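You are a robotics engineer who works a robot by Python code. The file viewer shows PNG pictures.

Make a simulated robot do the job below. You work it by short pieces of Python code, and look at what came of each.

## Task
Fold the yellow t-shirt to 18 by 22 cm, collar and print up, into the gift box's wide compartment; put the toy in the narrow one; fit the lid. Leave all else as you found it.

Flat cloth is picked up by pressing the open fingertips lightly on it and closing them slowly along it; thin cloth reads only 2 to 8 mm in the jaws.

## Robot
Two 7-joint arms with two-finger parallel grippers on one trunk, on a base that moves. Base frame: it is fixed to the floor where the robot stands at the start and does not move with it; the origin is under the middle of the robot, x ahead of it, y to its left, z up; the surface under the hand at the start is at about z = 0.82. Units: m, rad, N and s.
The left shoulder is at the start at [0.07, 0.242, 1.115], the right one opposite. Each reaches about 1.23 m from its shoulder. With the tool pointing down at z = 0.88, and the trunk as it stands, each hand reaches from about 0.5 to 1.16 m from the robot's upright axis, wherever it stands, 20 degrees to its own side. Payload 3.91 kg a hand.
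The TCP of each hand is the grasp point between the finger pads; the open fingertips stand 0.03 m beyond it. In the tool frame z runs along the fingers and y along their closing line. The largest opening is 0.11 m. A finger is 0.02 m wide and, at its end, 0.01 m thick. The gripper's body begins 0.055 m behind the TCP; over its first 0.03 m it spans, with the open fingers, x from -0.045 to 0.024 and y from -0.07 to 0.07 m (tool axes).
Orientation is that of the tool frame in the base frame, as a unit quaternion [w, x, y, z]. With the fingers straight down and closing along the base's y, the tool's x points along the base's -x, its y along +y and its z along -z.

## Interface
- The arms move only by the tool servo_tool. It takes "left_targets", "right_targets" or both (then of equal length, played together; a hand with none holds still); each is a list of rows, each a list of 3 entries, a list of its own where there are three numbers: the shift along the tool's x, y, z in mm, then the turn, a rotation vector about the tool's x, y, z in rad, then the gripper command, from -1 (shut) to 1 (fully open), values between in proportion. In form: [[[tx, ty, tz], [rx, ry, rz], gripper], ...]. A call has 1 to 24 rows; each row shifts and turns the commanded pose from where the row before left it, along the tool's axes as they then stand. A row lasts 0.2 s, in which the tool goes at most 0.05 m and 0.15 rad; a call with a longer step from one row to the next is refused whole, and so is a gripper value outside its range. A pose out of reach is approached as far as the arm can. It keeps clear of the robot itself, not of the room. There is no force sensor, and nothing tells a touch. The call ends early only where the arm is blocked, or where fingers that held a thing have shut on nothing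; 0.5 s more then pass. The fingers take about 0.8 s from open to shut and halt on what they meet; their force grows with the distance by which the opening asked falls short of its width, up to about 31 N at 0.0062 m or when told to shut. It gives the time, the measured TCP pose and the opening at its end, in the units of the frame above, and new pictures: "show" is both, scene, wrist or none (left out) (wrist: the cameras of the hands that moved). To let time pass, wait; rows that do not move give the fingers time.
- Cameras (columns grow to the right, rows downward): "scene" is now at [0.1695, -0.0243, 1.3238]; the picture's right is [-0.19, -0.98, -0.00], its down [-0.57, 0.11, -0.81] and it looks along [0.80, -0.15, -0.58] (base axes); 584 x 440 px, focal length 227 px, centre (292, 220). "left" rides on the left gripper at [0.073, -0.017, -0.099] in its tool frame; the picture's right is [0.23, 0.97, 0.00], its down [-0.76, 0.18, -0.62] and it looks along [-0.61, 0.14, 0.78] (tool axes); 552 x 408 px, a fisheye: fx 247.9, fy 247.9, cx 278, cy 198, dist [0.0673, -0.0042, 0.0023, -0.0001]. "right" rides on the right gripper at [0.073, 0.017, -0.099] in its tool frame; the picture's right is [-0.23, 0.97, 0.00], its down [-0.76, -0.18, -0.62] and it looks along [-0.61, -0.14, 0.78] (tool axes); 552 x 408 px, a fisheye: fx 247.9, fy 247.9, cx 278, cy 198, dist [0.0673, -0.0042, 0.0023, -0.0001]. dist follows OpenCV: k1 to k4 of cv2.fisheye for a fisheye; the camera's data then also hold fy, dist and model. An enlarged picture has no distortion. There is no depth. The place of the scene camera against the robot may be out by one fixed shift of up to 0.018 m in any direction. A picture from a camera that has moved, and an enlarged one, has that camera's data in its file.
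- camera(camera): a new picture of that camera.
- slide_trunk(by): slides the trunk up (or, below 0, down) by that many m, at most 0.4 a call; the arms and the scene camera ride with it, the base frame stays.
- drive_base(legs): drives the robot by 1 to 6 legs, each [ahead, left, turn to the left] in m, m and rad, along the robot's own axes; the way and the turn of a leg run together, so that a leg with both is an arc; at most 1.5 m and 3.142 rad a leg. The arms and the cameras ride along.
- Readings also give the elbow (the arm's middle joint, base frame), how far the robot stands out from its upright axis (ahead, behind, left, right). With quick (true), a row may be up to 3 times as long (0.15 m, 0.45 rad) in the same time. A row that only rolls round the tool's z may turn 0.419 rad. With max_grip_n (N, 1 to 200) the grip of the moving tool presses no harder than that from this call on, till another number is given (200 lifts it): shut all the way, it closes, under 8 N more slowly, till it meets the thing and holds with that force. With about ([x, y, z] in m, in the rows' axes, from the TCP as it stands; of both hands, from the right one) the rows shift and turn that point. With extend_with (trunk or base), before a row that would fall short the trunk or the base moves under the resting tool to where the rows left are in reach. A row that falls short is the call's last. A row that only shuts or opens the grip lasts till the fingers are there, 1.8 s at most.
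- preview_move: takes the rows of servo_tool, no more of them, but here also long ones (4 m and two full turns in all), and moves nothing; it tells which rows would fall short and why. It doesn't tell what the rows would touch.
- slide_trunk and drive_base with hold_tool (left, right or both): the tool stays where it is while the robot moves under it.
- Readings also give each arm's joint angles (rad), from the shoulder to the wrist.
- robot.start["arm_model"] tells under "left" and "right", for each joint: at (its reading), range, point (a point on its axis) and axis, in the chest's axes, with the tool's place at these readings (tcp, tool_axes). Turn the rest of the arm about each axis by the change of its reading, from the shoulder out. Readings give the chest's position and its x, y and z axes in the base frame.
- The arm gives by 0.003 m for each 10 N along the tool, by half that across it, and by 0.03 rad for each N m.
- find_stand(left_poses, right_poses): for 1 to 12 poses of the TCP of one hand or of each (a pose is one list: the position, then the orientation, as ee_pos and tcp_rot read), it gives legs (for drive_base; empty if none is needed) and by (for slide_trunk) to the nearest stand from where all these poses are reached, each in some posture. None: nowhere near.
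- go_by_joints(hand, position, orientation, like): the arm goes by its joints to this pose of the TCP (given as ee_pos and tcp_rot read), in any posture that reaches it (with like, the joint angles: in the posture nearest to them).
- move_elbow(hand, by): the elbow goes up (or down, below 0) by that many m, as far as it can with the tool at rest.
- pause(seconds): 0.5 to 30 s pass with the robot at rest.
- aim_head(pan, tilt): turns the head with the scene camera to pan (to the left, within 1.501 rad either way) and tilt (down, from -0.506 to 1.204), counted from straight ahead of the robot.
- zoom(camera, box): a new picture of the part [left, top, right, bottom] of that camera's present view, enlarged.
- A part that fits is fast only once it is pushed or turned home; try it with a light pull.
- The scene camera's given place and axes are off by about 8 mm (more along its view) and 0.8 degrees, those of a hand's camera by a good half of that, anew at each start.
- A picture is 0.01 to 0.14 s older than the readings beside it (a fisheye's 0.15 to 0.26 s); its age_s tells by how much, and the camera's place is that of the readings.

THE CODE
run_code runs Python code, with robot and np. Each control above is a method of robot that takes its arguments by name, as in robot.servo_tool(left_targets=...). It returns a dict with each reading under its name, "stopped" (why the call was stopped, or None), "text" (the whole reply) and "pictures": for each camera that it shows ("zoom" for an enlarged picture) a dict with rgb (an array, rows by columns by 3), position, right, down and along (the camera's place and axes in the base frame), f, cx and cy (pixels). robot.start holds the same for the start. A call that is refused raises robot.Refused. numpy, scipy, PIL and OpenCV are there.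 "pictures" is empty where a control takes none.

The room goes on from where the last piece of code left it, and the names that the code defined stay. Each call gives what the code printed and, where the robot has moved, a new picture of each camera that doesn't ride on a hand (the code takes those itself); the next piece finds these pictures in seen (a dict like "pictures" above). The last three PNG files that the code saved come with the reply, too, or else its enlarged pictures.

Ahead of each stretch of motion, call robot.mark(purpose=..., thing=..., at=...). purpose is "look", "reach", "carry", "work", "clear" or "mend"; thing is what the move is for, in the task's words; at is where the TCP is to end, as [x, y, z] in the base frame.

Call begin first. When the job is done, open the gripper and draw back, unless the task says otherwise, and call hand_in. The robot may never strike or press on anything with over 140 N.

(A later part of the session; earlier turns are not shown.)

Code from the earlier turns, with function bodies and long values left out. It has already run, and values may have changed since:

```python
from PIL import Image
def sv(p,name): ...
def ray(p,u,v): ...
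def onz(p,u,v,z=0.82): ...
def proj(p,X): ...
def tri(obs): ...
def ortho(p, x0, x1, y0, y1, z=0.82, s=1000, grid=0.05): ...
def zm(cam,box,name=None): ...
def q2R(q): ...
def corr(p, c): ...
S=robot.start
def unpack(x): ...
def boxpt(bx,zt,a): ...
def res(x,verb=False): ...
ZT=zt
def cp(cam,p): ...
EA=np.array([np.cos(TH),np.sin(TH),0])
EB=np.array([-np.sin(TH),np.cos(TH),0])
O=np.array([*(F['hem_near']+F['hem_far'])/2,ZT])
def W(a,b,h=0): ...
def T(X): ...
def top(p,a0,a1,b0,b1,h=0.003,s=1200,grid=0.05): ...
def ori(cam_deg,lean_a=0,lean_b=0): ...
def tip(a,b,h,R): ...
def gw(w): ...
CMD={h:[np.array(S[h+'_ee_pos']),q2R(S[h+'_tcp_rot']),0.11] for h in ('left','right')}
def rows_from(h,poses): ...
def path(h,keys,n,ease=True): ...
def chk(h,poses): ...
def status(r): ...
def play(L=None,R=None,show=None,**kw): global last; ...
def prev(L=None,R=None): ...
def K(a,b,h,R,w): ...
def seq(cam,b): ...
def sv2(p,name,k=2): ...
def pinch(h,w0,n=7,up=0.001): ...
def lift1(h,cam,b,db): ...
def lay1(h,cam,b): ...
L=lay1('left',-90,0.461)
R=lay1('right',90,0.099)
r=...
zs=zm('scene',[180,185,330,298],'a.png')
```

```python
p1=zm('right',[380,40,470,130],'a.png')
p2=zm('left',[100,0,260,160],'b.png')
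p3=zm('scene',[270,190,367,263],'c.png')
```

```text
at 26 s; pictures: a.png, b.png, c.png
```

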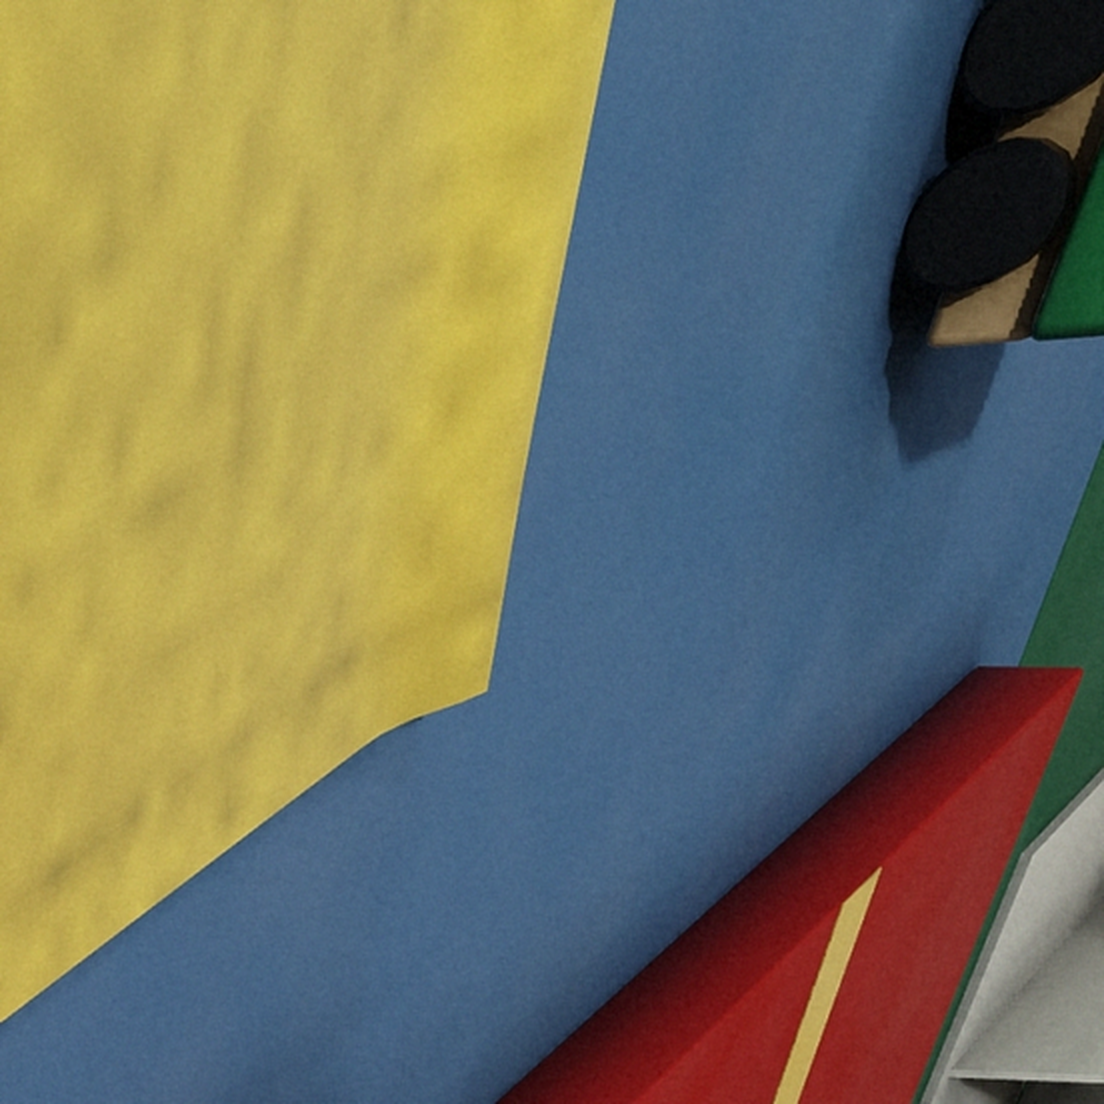

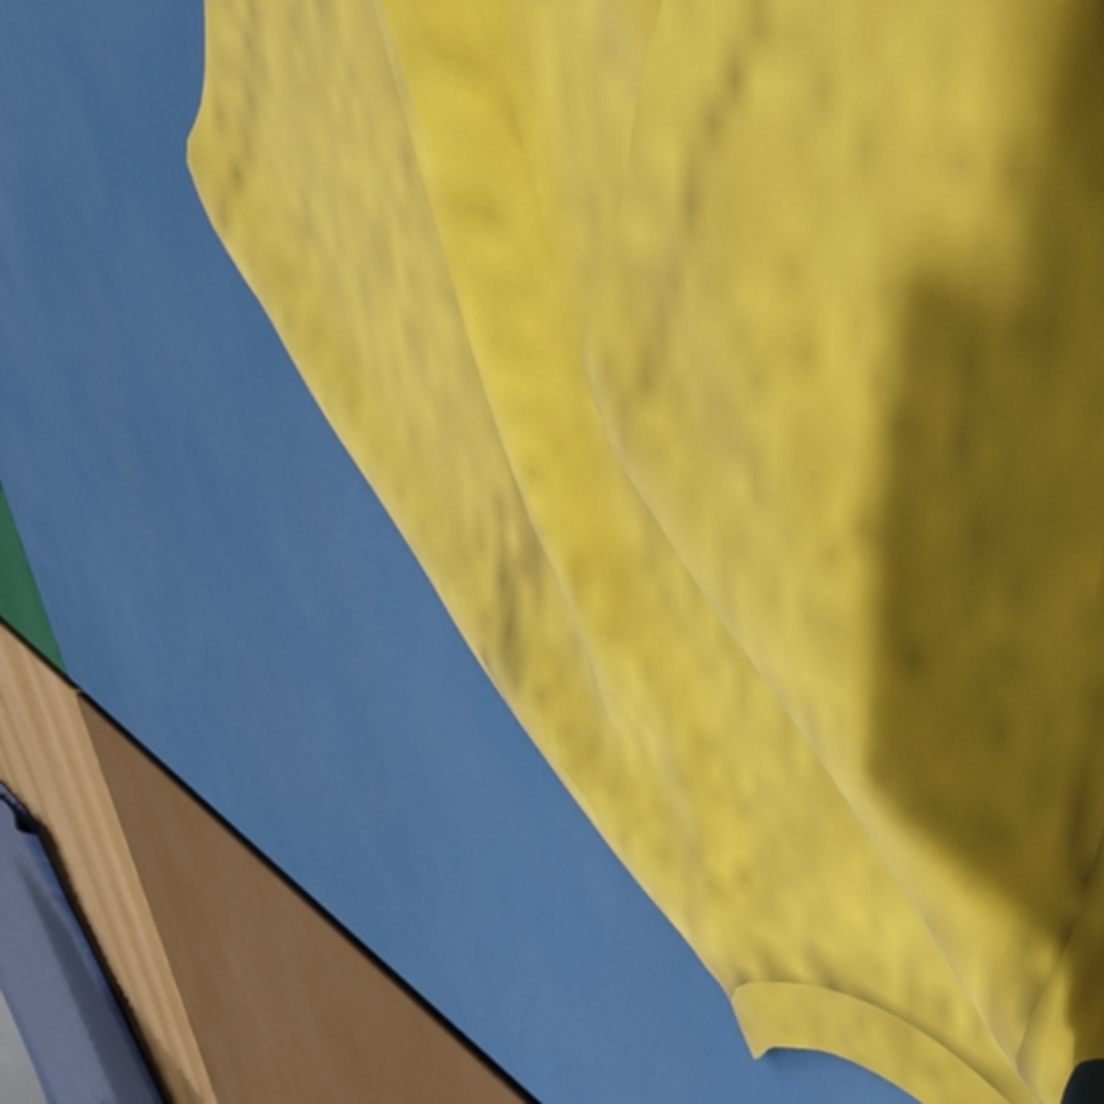

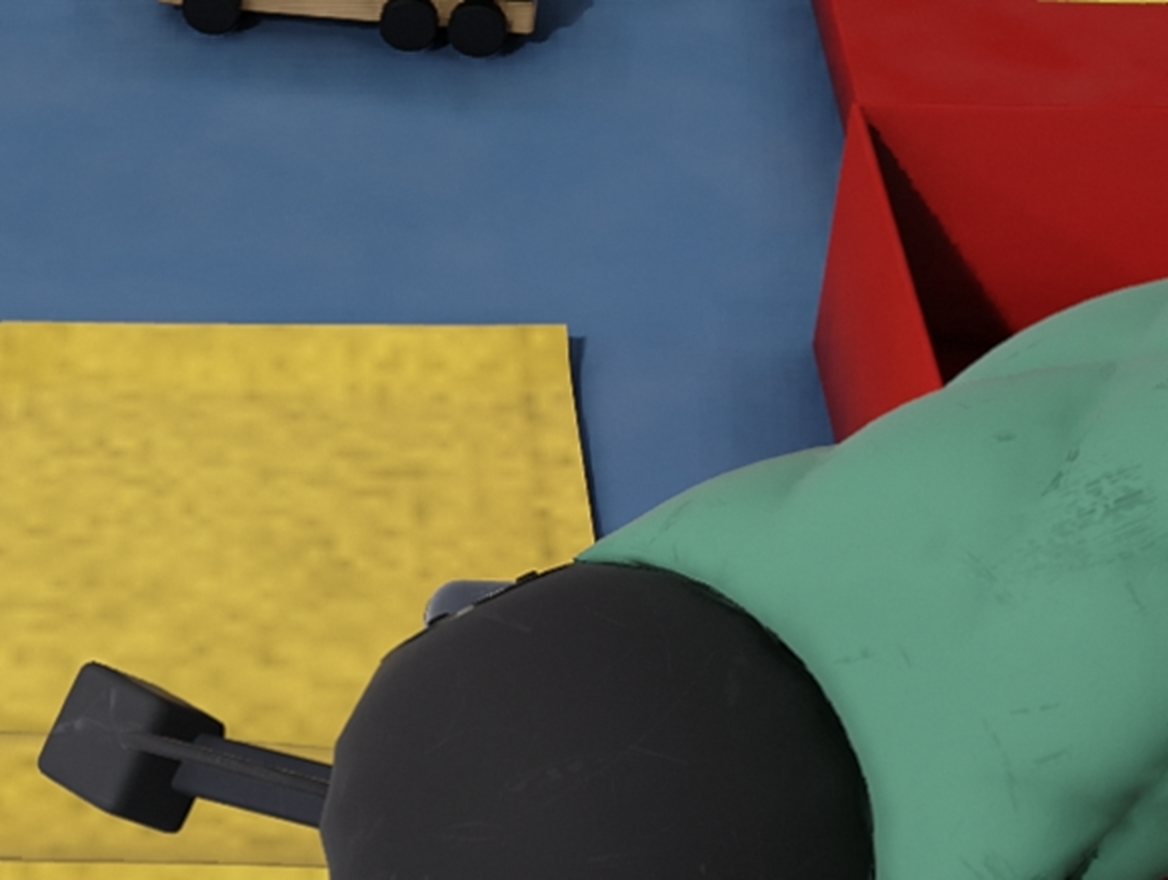

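```python
X,e=tri([(cp('right',p1),244,345),(cp('scene',p3),283.5,162)]);print(T(X),e)
print(T(onz(cp('right',p1),385/2,733/2,ZT+0.003)))
X,e=tri([(cp('left',p2),757/2,1058/2),(cp('scene',zs),31,203)]);print('collar tip',T(X),e)
X,e=tri([(cp('left',p2),188/2,150/2),(cp('scene',zs),222,74)]);print('sleeve tip',T(X),e)
rw=cp('right',last['pictures']['right'])
print('flap corner',T(onz(rw,685/2,320/2,ZT+0.007)))
```

```text
[0.014  0.0712 0.0136] [np.float64(0.001518084034985901), np.float64(0.001518084034986066)]
[0.0103 0.0675 0.003 ]
collar tip [-0.1116  0.5086  0.0053] [np.float64(0.0010196939406064036), np.float64(0.0010196939406065316)]
sleeve tip [0.0913 0.3876 0.0096] [np.float64(0.0004404637449393424), np.float64(0.0004404637449395808)]
flap corner [-0.1582  0.0606  0.007 ]
at 26 s; pictures: none, as the robot has not moved
```

```python
robot.mark(purpose='clear',thing='yellow t-shirt',at=list(map(float,W(-0.27,0.46,0.07))))
def rel1(h,cam,b): return path(h,[(0.45,(-0.226,b,0.021),ori(cam,-40),0.032),(1,(-0.262,b,0.05),ori(cam,-36),0.036)],7,ease=False)
r=play(rel1('left',-90,0.461),rel1('right',90,0.099))
robot.mark(purpose='reach',thing='yellow t-shirt',at=list(map(float,W(0.08,0.39,0.035))))
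L=path('left',[(0.3,(-0.21,0.45,0.10),ori(-90,-24),0.04),(1,(0.075,0.39,0.04),ori(-90),0.04)],15)
R=path('right',[(0.3,(-0.22,0.098,0.10),ori(90,-24),0.04),(1,(0.0,0.092,0.04),ori(90),0.04)],15)
r=play(L,R,show='wrist')
wl,wr=cp('left',r['pictures']['left']),cp('right',r['pictures']['right'])
sv2(wl,'a.png');sv2(wr,'b.png')
zs=cp('scene',zm('scene',[170,180,335,304]))
Image.fromarray(top(zs,-0.3,0.2,0.0,0.58,s=1800)).save('c.png')
```

```text
left tip [-0.2508  0.4617  0.0407] err mm [10.8  0.8 -9.6] rot err 0.017 w 0.0338 q [1.278, 1.094, -1.436, 2.412, -2.346, 1.295, -0.401]
right tip [-0.2457  0.1     0.0382] err mm [ 15.8   1.1 -12.2] rot err 0.023 w 0.0335 q [1.763, 0.778, -1.997, 2.524, -2.332, 1.578, 0.476]
t 33.0 stopped None chest [0.0084, 0.0011, 1.1154]
left tip [0.0877 0.3908 0.0357] err mm [12.2  0.8 -4.3] rot err 0.017 w 0.0397 q [1.468, 0.387, -1.45, 1.243, -1.705, 1.593, -0.946]
right tip [0.0171 0.093  0.0329] err mm [16.4  1.  -7.1] rot err 0.024 w 0.0405 q [1.74, 0.75, -1.868, 1.717, -1.506, 1.361, -0.401]
t 37.2 stopped None chest [0.0131, -0.0013, 1.1146]
at 37 s; pictures: scene, a.png, b.png, c.png
```

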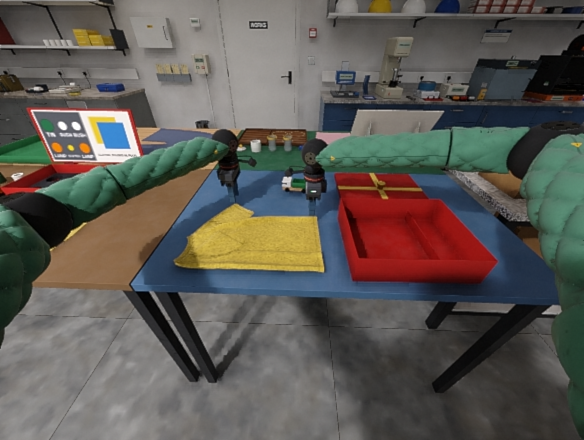

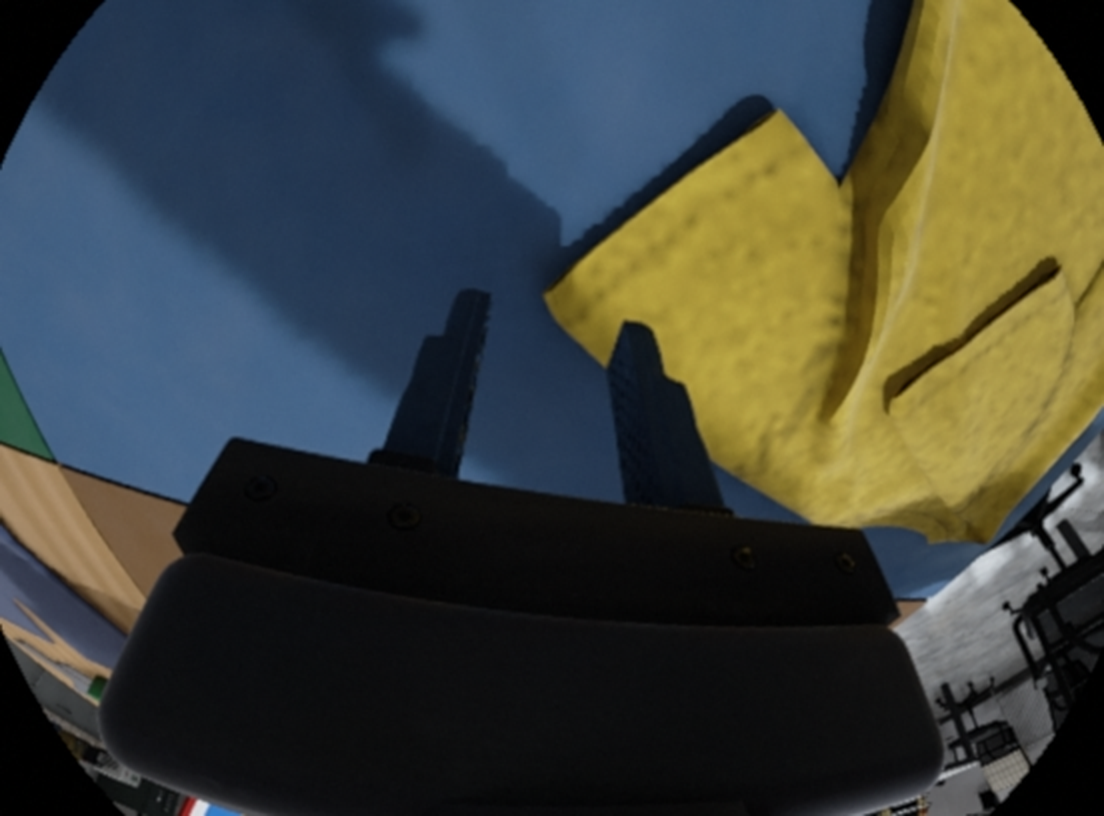

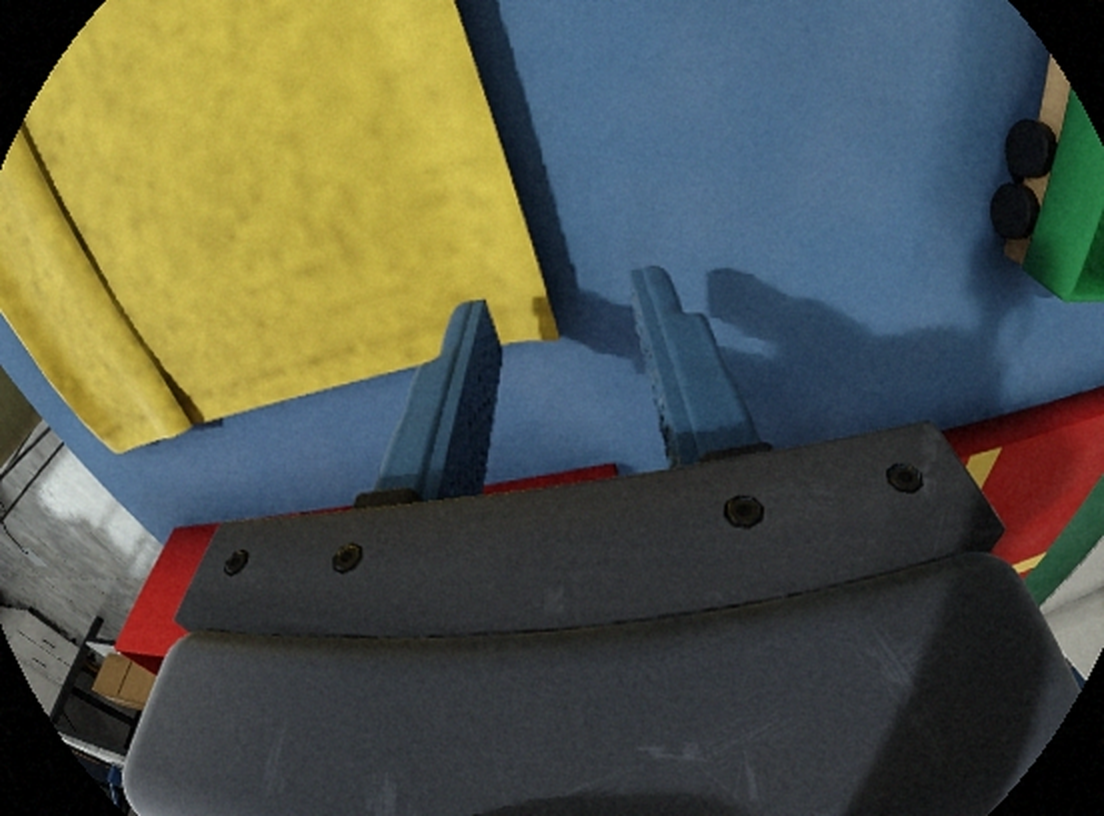

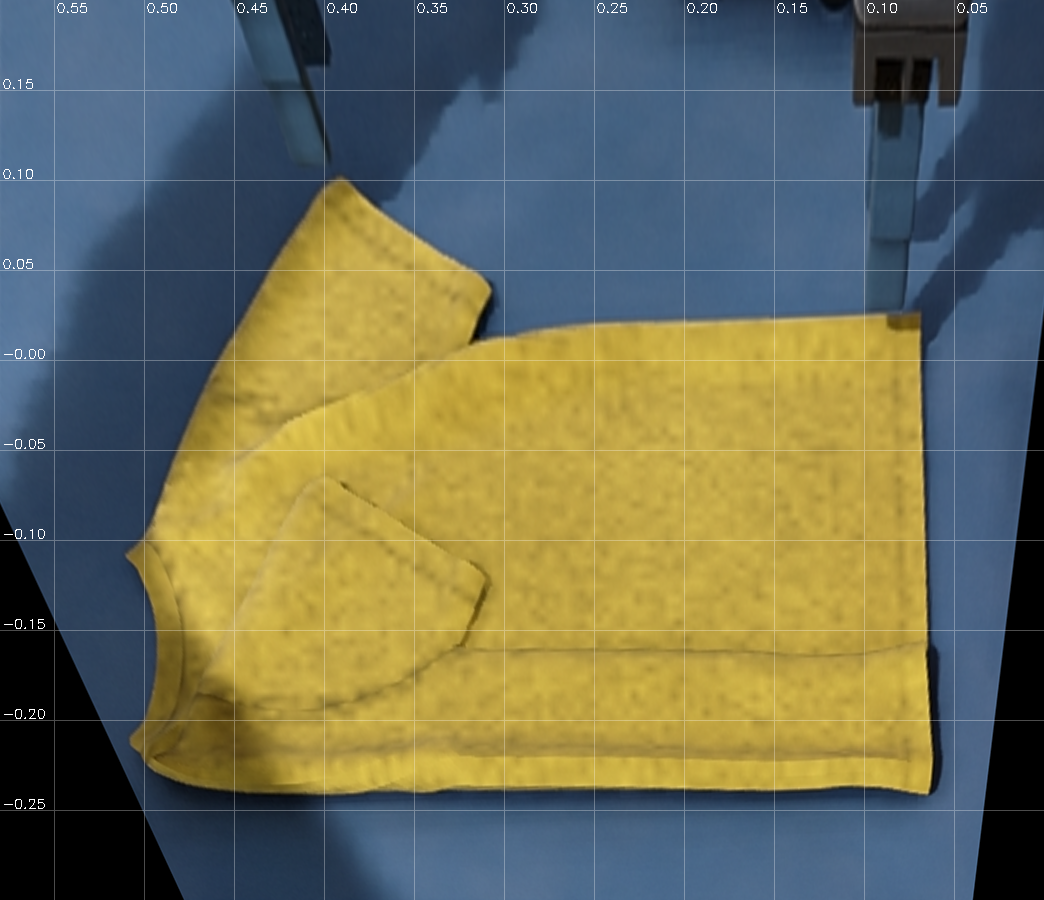

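```python
def sync(r=None,hands=('left','right')):
    r=r or last
    for h in hands: CMD[h][0]=np.array(r[h+'_ee_pos']);CMD[h][1]=q2R(r[h+'_tcp_rot'])
sync()
_status=status
def status(r):
    _status(r)
    extra=[k for k in r if k not in S and k!='pictures']
    if extra: print('EXTRA',{k:r[k] for k in extra})
print(last['text'])
def ts(a,b): return (zs,*proj(zs,W(a,b,0.003))[0])
def tp(px,py,a1=0.2,b1=0.58,s=1800): return ts(a1-py/s,b1-px/s)
for nm,o in dict(hem=[(wr,278,169.5),tp(920,313)],slv=[(wl,272,147.5),tp(341,177)],slv2=[(wl,389,55),tp(492,290)],nearhem=[(wr,60,226),tp(932,793)],flap=[(wr,96,213),tp(927,643)],pit=[(wl,420,92),tp(470,344)]).items():
    X,e=tri(o);print(nm,T(X),np.round(e,4))
Image.fromarray(top(wr,-0.3,0.1,0.0,0.25,s=2500,h=0.008)).save('a.png')
Image.fromarray(top(wl,-0.3,0.15,0.25,0.55,s=2200,h=0.008)).save('b.png')
```

```text
t: 37.2
left_ee_pos: [0.9565, 0.0612, 0.8845]
left_tcp_rot: [0.005, -0.625, 0.781, -0.007]
left_grip_width: 0.0397
left_joint angles: [1.468, 0.387, -1.45, 1.243, -1.705, 1.593, -0.946]
left_elbow: [0.583, 0.413, 1.067]
right_ee_pos: [0.8218, -0.2137, 0.8817]
right_tcp_rot: [0.01, 0.781, 0.624, 0.007]
right_grip_width: 0.0405
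right_joint angles: [1.74, 0.75, -1.868, 1.717, -1.506, 1.361, -0.401]
right_elbow: [0.486, -0.585, 1.176]
left joints allow a turn about the tool's z of: [1.92, -4.014]
right joints allow a turn about the tool's z of: [3.316, -2.443]
trunk travel left (down, up): [-0.56, 0.38]
robot x, y, heading: [0.0027, 0.0004, -0.001]
stands out: [1.02, 0.27, 0.5, 0.68]
chest position: [0.0131, -0.0013, 1.1146]
chest axes: [[0.9999, -0.0002, -0.0117], [0.0002, 1.0, 0.0011], [0.0117, -0.0011, 0.9999]]
head pan, tilt: [-0.192, 0.616]
hem [0.0114 0.0718 0.0126] [0.0016 0.0016]
slv [0.0913 0.3887 0.0106] [0.0016 0.0016]
slv2 [0.0345 0.3074 0.0061] [0.0017 0.0017]
nearhem [-0.2414  0.0622  0.0041] [0.0002 0.0002]
flap [-0.1653  0.0681  0.01  ] [0.002 0.002]
pit [0.0038 0.3208 0.007 ] [0.0031 0.0031]
at 37 s; pictures: a.png, b.png
```

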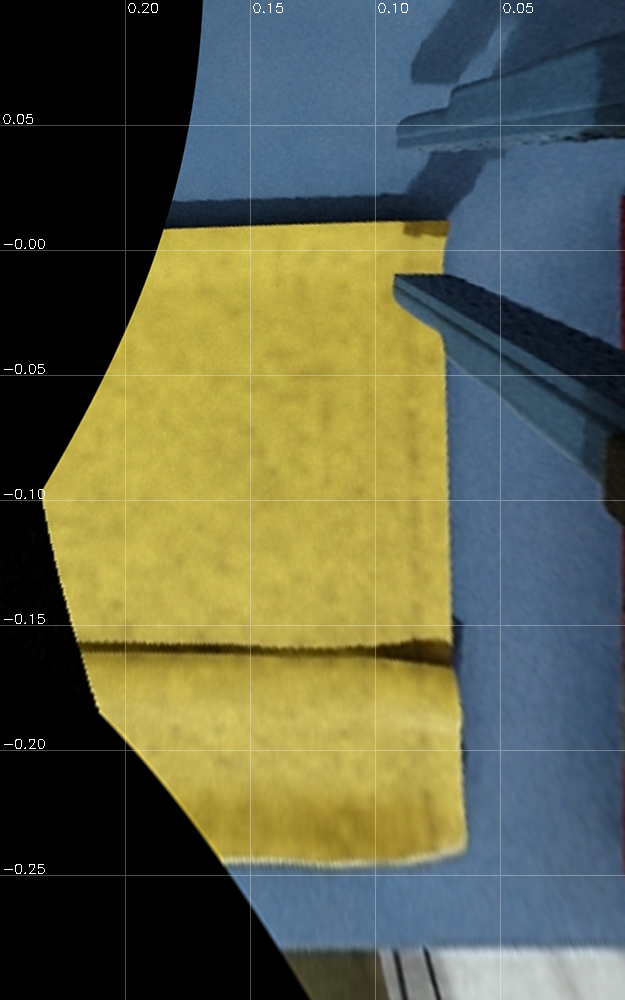

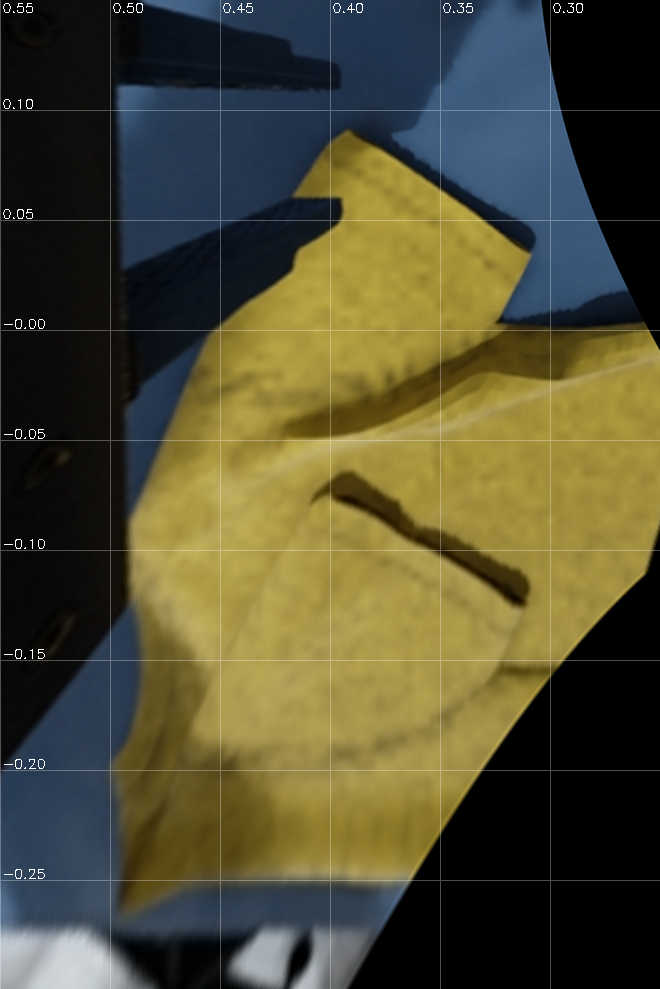

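```python
L=path('left',[(0.6,(0.084,0.388,0.008),ori(-90),0.04),(1,(0.084,0.388,0.001),ori(-90),0.04)],5)
R=path('right',[(0.6,(0.007,0.090,0.008),ori(90),0.04),(1,(0.007,0.090,0.001),ori(90),0.04)],5)
def scoop(p0,R_,w0,d,n=7):
    # d: unit vector toward the finger that stays
    ws=list(np.linspace(w0,0.014,n+1)[1:])
    out=[(p0+d*(w0-w)/2,R_,w) for w in ws]
    out+=[(p0+d*(w0-0.008)/2,R_,0),(p0+d*(w0-0.005)/2,R_,0),(p0+d*(w0-0.005)/2,R_,0)]
    return out
L+=scoop(L[-1][0],L[-1][1],0.04,-EA);R+=scoop(R[-1][0],R[-1][1],0.04,-EA)
r=play(L,R,show='wrist')
sv2(r['pictures']['left'],'a.png');sv2(r['pictures']['right'],'b.png')
zs=cp('scene',zm('scene',[170,180,335,304],'c.png'))
```

```text
left tip [0.067  0.3874 0.0035] err mm [ 0.5 -0.6  2.5] rot err 0.002 w 0.0019 q [1.435, 0.408, -1.464, 1.292, -1.716, 1.578, -0.916]
right tip [-0.0103  0.0903  0.0035] err mm [0.2 0.4 2.5] rot err 0.003 w 0.0024 q [1.705, 0.766, -1.873, 1.766, -1.524, 1.344, -0.372]
t 40.3 stopped None chest [0.0116, -0.0014, 1.1146]
EXTRA {"left joints allow a turn about the tool's z of": [1.92, -4.189], "right joints allow a turn about the tool's z of": [3.316, -2.618]}
at 40 s; pictures: scene, a.png, b.png, c.png
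```

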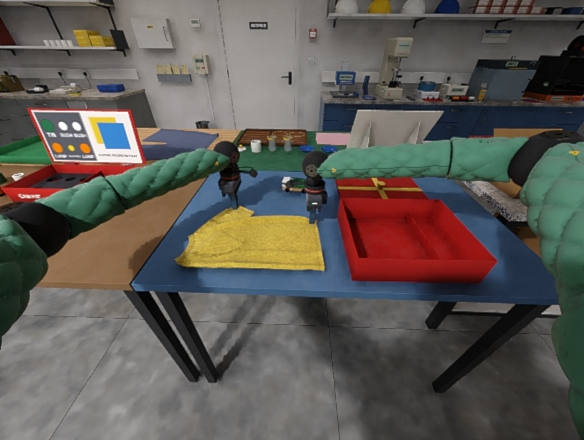

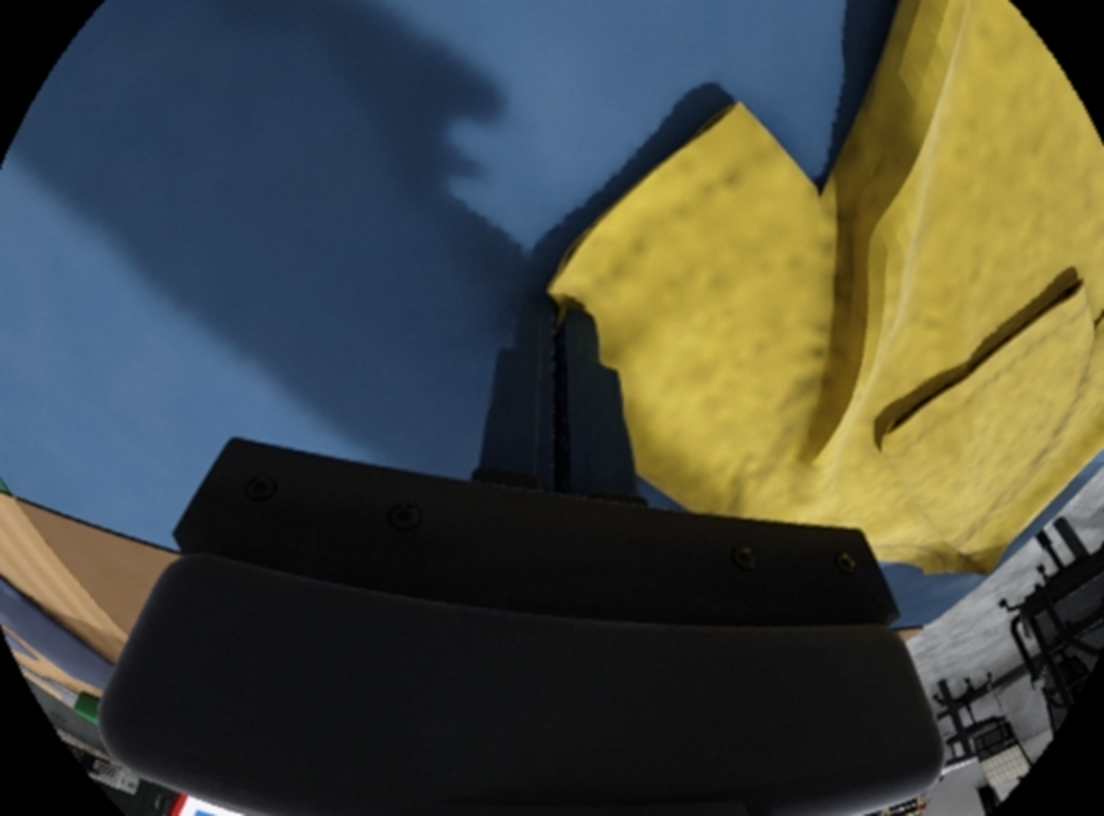

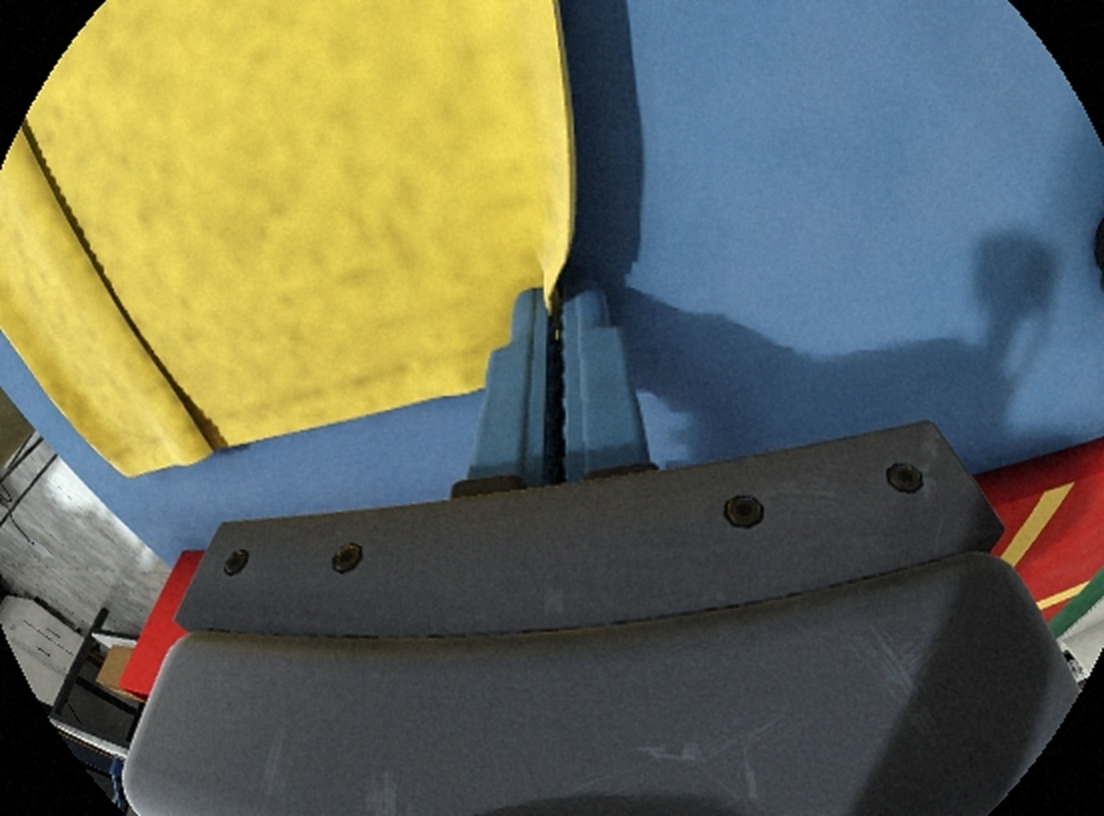

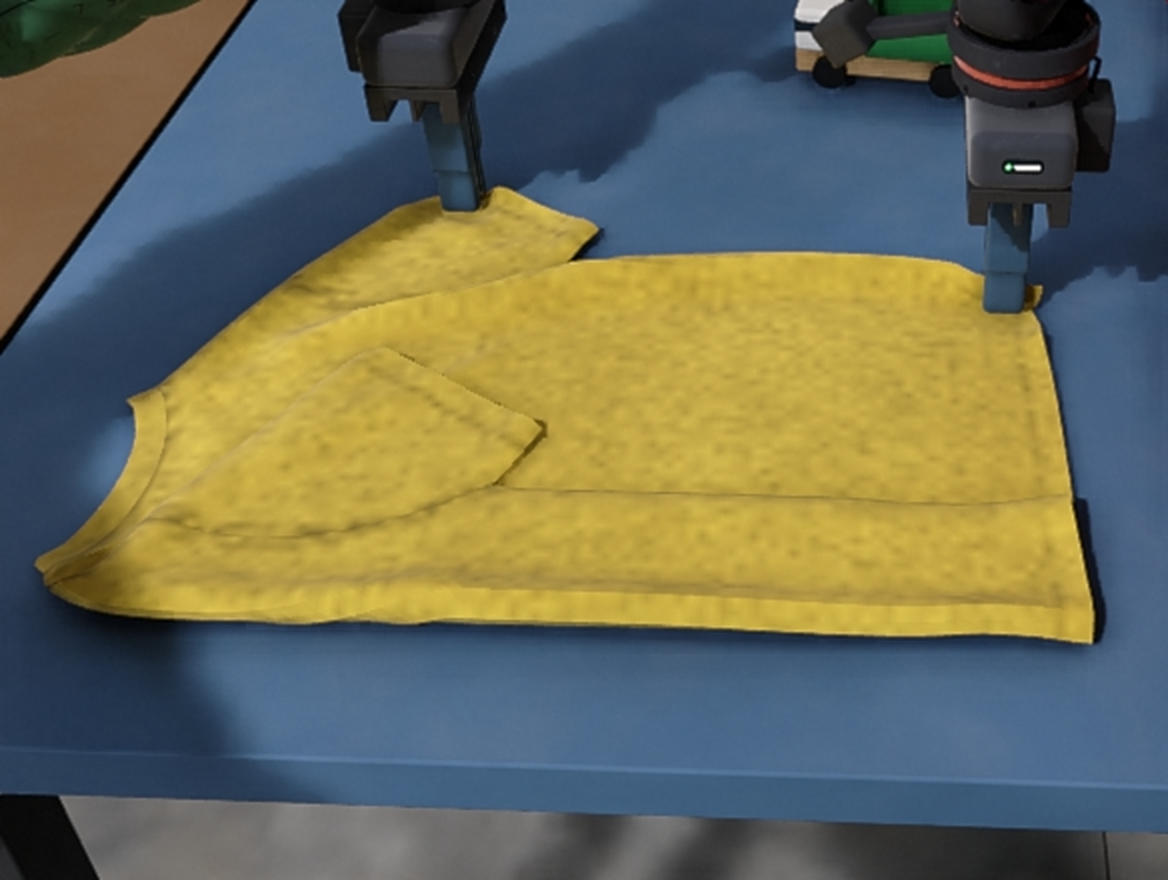

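```python
def status(r):
    _status(r)
    extra=[k for k in r if k not in S and k!='pictures' and 'joints allow' not in k]
    if extra: print('EXTRA',{k:r[k] for k in extra})
robot.mark(purpose='work',thing='yellow t-shirt',at=list(map(float,W(-0.205,0.388,0.045))))
def arc(h,cam,b,a0,a1,H,h1,lean,n):
    keys=[]
    for u in np.linspace(0,1,9)[1:]:
        th=np.pi*u
        keys.append((u,((a0+a1)/2+(a0-a1)/2*(0.75*np.cos(th)+0.25*(1-2*u)),b,0.003+(h1-0.003)*u+(H-h1/2)*np.sin(th)),ori(cam,lean*u),0))
    return path(h,keys,n)
L=arc('left',-90,0.388,0.067,-0.191,0.112,0.024,-35,22);R=arc('right',90,0.090,-0.010,-0.107,0.046,0.019,-35,22)
prev(L,R)
r=play(L,R,show='wrist')
wl,wr=cp('left',r['pictures']['left']),cp('right',r['pictures']['right'])
sv2(wl,'a.png');sv2(wr,'b.png')
zs=cp('scene',zm('scene',[160,180,335,311]))
Image.fromarray(top(zs,-0.3,0.1,0.0,0.58,s=1800,h=0.008)).save('c.png')
```

```text
every row is in reach
left tip [-0.1916  0.388   0.0246] err mm [-0.6 -0.   0.6] rot err 0.003 w 0.0019 q [1.321, 0.876, -1.491, 2.29, -2.349, 1.368, -0.332]
right tip [-0.1076  0.0899  0.0203] err mm [-0.5 -0.   1.3] rot err 0.004 w 0.0024 q [1.749, 0.848, -1.979, 2.258, -2.286, 1.368, 0.208]
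t 45.8 stopped None chest [0.0099, 0.0, 1.1151]
at 47 s; pictures: scene, a.png, b.png, c.png
```

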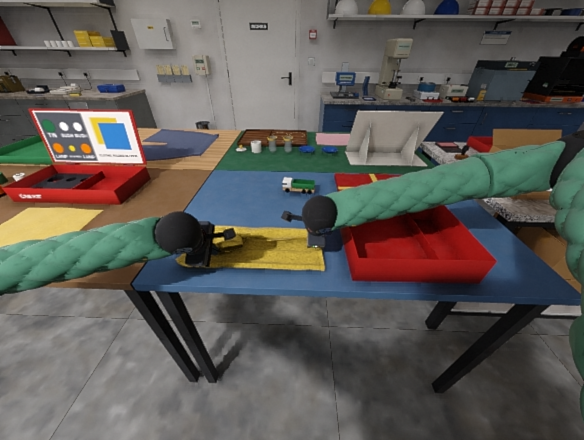

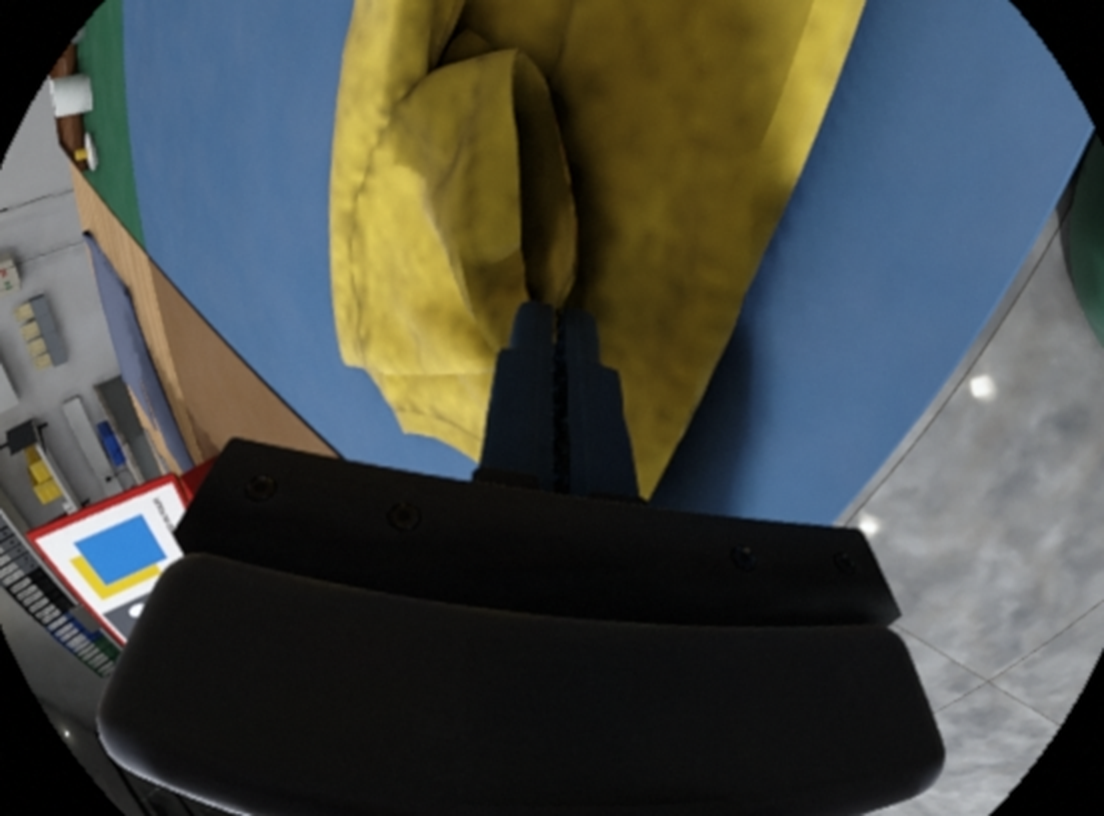

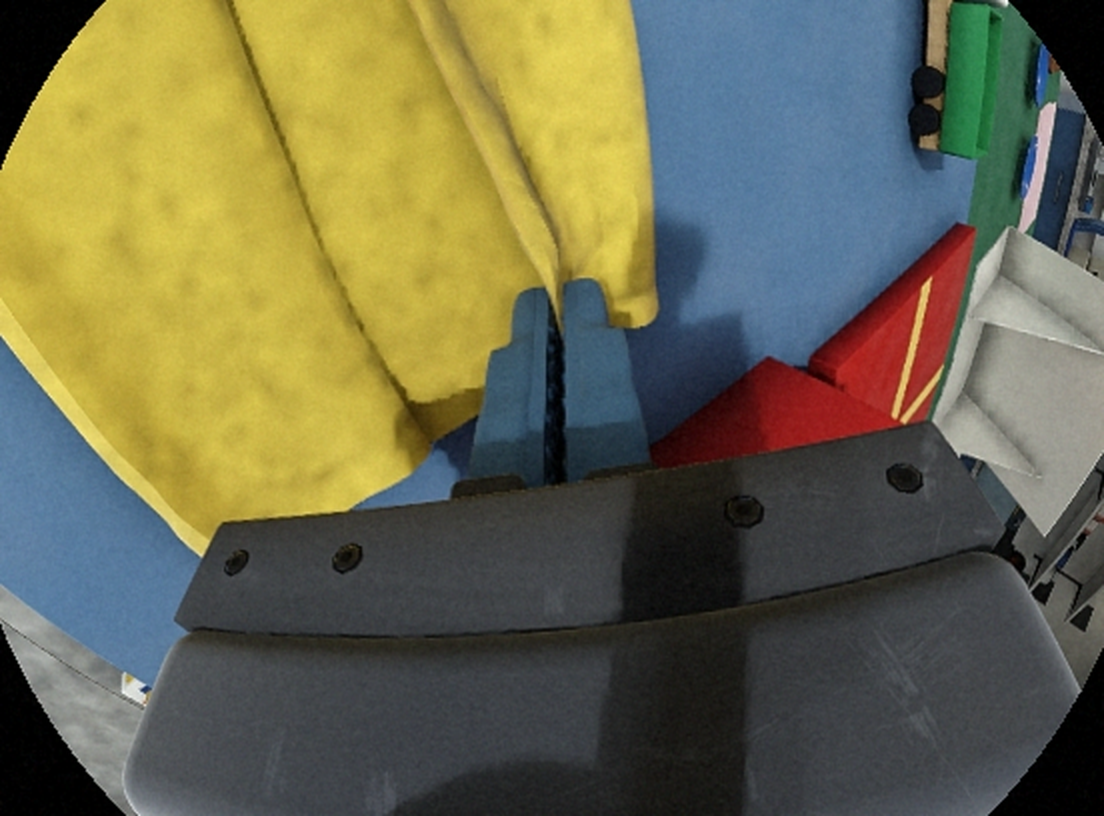

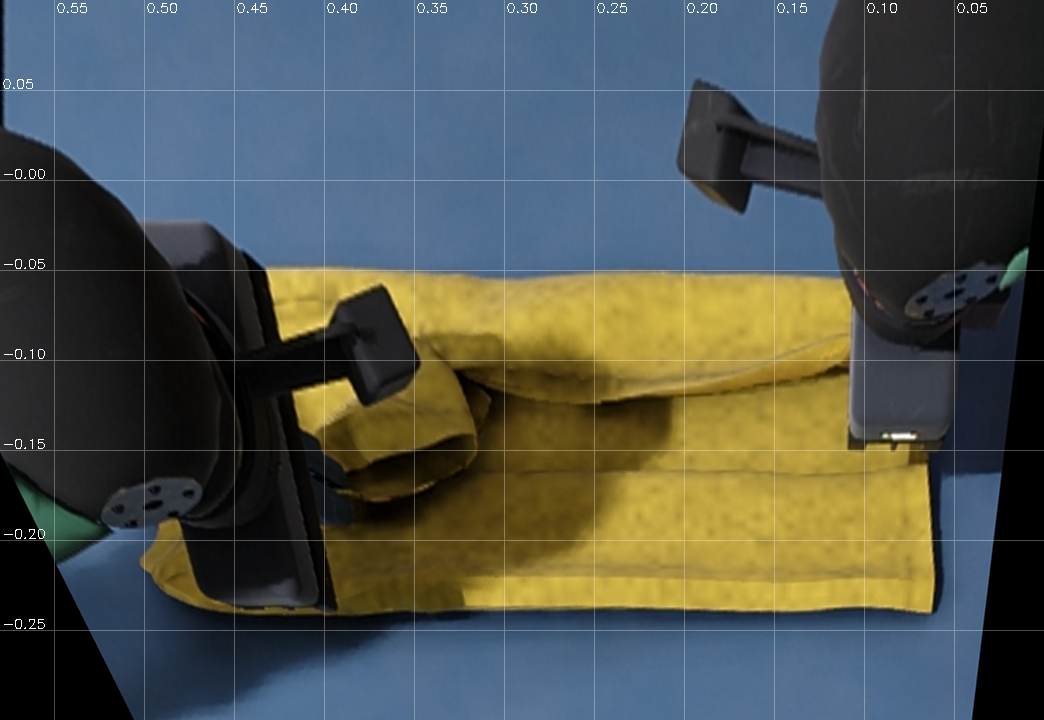

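```python
def onb(p,u,v,b):
    d=ray(p,u,v);o=np.array(p['position']);t=(b-(o-O)@EB)/(d@EB);return T(o+t*d)
for uv in [(657,305),(648,324),(610,328),(432,443)]: print(onb(wr,uv[0]/2,uv[1]/2,0.069))
for uv in [(343,362),(365,367),(402,431)]: print([onb(wl,uv[0]/2,uv[1]/2,b) for b in (0.48,0.495,0.508)])
for h in (0.008,0.015,0.02):
    print(h,[T(onz(wl,u/2,v/2,ZT+h))[:2] for u,v in [(343,362),(331,200),(352,10)]],[T(onz(wr,u/2,v/2,ZT+h))[:2] for u,v in [(657,290),(650,120),(632,5)]])
print(T(wl['position']),T(wr['position']),T(zs['position']))
p1=zm('left',[140,0,330,250],'a.png');p2=zm('scene',[190,205,287,278],'b.png')
```

```text
[-0.063   0.069   0.0106]
[-0.0741  0.069   0.0174]
[-0.0839  0.069   0.0082]
[-0.157   0.069   0.0119]
[array([-0.0618,  0.48  ,  0.0123]), array([-0.0449,  0.495 ,  0.001 ]), array([-0.0303,  0.508 , -0.0088])]
[array([-0.0732,  0.48  ,  0.0055]), array([-0.0573,  0.495 , -0.0064]), array([-0.0435,  0.508 , -0.0168])]
[array([-0.1246,  0.48  ,  0.0229]), array([-0.1133,  0.495 ,  0.0125]), array([-0.1034,  0.508 ,  0.0035])]
0.008 [array([-0.0554,  0.4857]), array([-0.0463,  0.3927]), array([-0.0534,  0.3043])] [array([-0.0597,  0.073 ]), array([-0.0519,  0.1333]), array([-0.0511,  0.1702])]
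0.015 [array([-0.0658,  0.4765]), array([-0.0573,  0.3883]), array([-0.0639,  0.3046])] [array([-0.0659,  0.078 ]), array([-0.0585,  0.1349]), array([-0.0577,  0.1697])]
0.02 [array([-0.0733,  0.4698]), array([-0.0651,  0.3852]), array([-0.0715,  0.3048])] [array([-0.0703,  0.0816]), array([-0.0632,  0.136 ]), array([-0.0624,  0.1693])]
[-0.2542  0.3093  0.1412] [-0.1686  0.1613  0.132 ] [-0.6704  0.1472  0.51  ]
at 47 s; pictures: a.png, b.png
```

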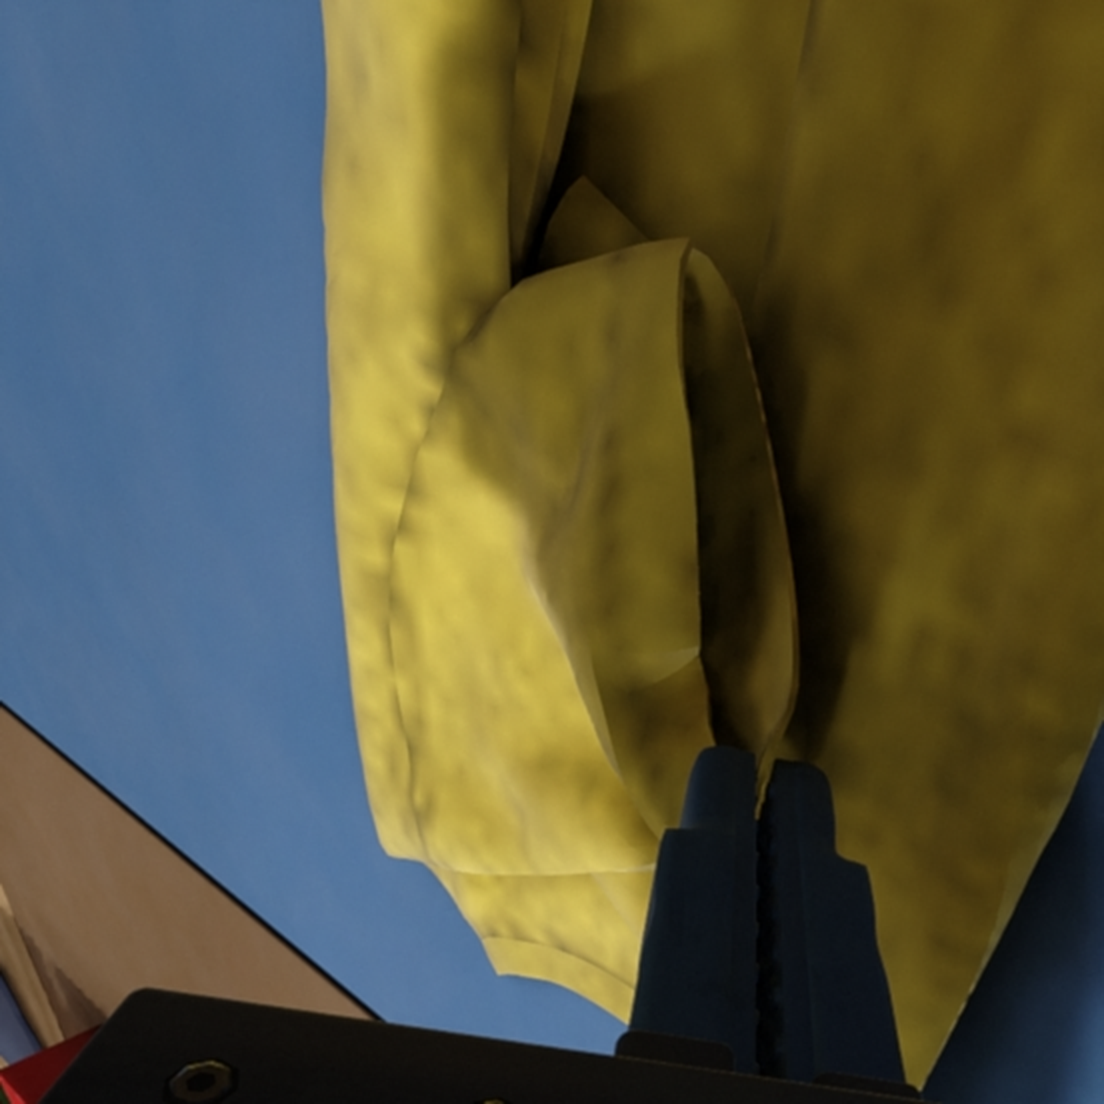

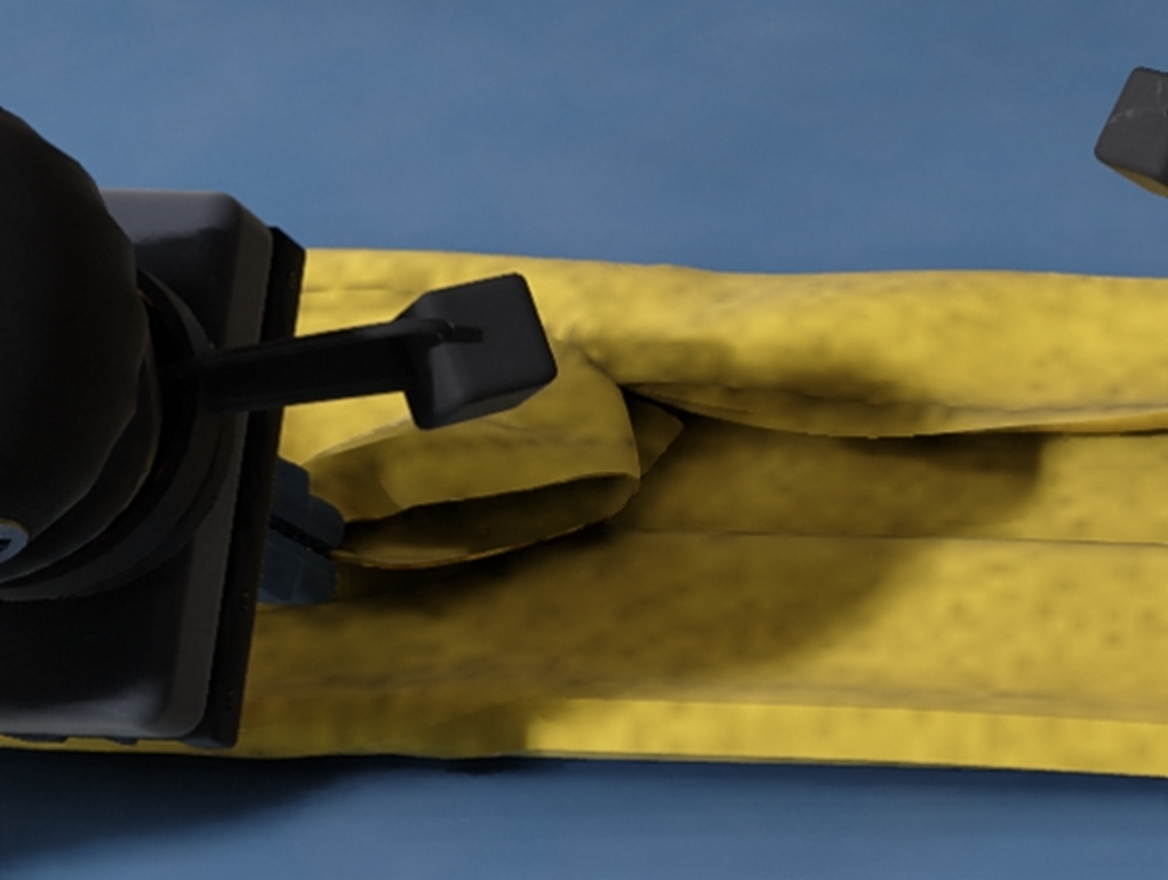

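```python
def seqs(nearhand,lean=8,cam_near=0):
    N=[];Fh=[]
    def both(b,h,lb=0):
        N.append(K(-0.22,b,h,ori(cam_near,-lean,lb),0.04));Fh.append(K(-0.085,b,h,ori(0,lean,lb),0.04))
    both(0.085,0.08);both(0.085,0.005,-6);both(0.28,0.19,10);both(0.48,0.03,30);both(0.42,0.09,10);both(0.30,0.05);both(0.30,0.005,-10);both(0.3,0.33)
    if nearhand=='right':
        for a,h in ((0.0,0.33),(-0.01,0.22),(-0.22,0.03)):
            N.append(K(a,-0.2,h,ori(cam_near+90,0,-lean),0));Fh.append(K(a,-0.065,h,ori(90,0,lean),0))
        return Fh,N
    else:
        for a,h in ((-0.24,0.33),(-0.23,0.22),(-0.02,0.03)):
            N.append(K(a,-0.065,h,ori(cam_near-90,0,lean),0));Fh.append(K(a,-0.2,h,ori(-90,0,-lean),0))
        return N,Fh
for nh in ('left','right'):
    for lean in (4,8,12):
        L,R=seqs(nh,lean)
        if nh=='right': L=[K(-0.1,0.35,0.1,ori(-45),0.04)]+L;R=[K(-0.2,0.09,0.1,ori(45),0.04)]+R
        else: L=[K(-0.22,0.35,0.1,ori(-45),0.04)]+L;R=[K(-0.09,0.09,0.1,ori(45),0.04)]+R
        print(nh,lean)
        try: prev(L,R)
        except Exception as e: print(e)
```

```text
left 4
left hand would fall short: row 10 (row 10: the arm would meet the other arm; short by 0.213 m and 0.925 rad; another posture of the arm reaches the last pose; with extend_with the robot looks for a place from which the rows are in reach)
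right hand would fall short: row 10 (row 10: the arm would meet the other arm; short by 0.312 m and 0.925 rad; another posture of the arm reaches the last pose; with extend_with the robot looks for a place from which the rows are in reach)
left 8
every row is in reach
left 12
every row is in reach
right 4
left hand would fall short: row 10 (row 10: the arm would meet the other arm; short by 0.22 m and 0.925 rad; the last pose is in reach with the trunk moved by 0.15 m; with extend_with the robot looks for a place from which the rows are in reach)
right hand would fall short: row 10 (row 10: the arm would meet the other arm; short by 0.326 m and 0.925 rad; another posture of the arm reaches the last pose; with extend_with the robot looks for a place from which the rows are in reach)
right 8
every row is in reach
right 12
every row is in reach
at 47 s; pictures: scene
```

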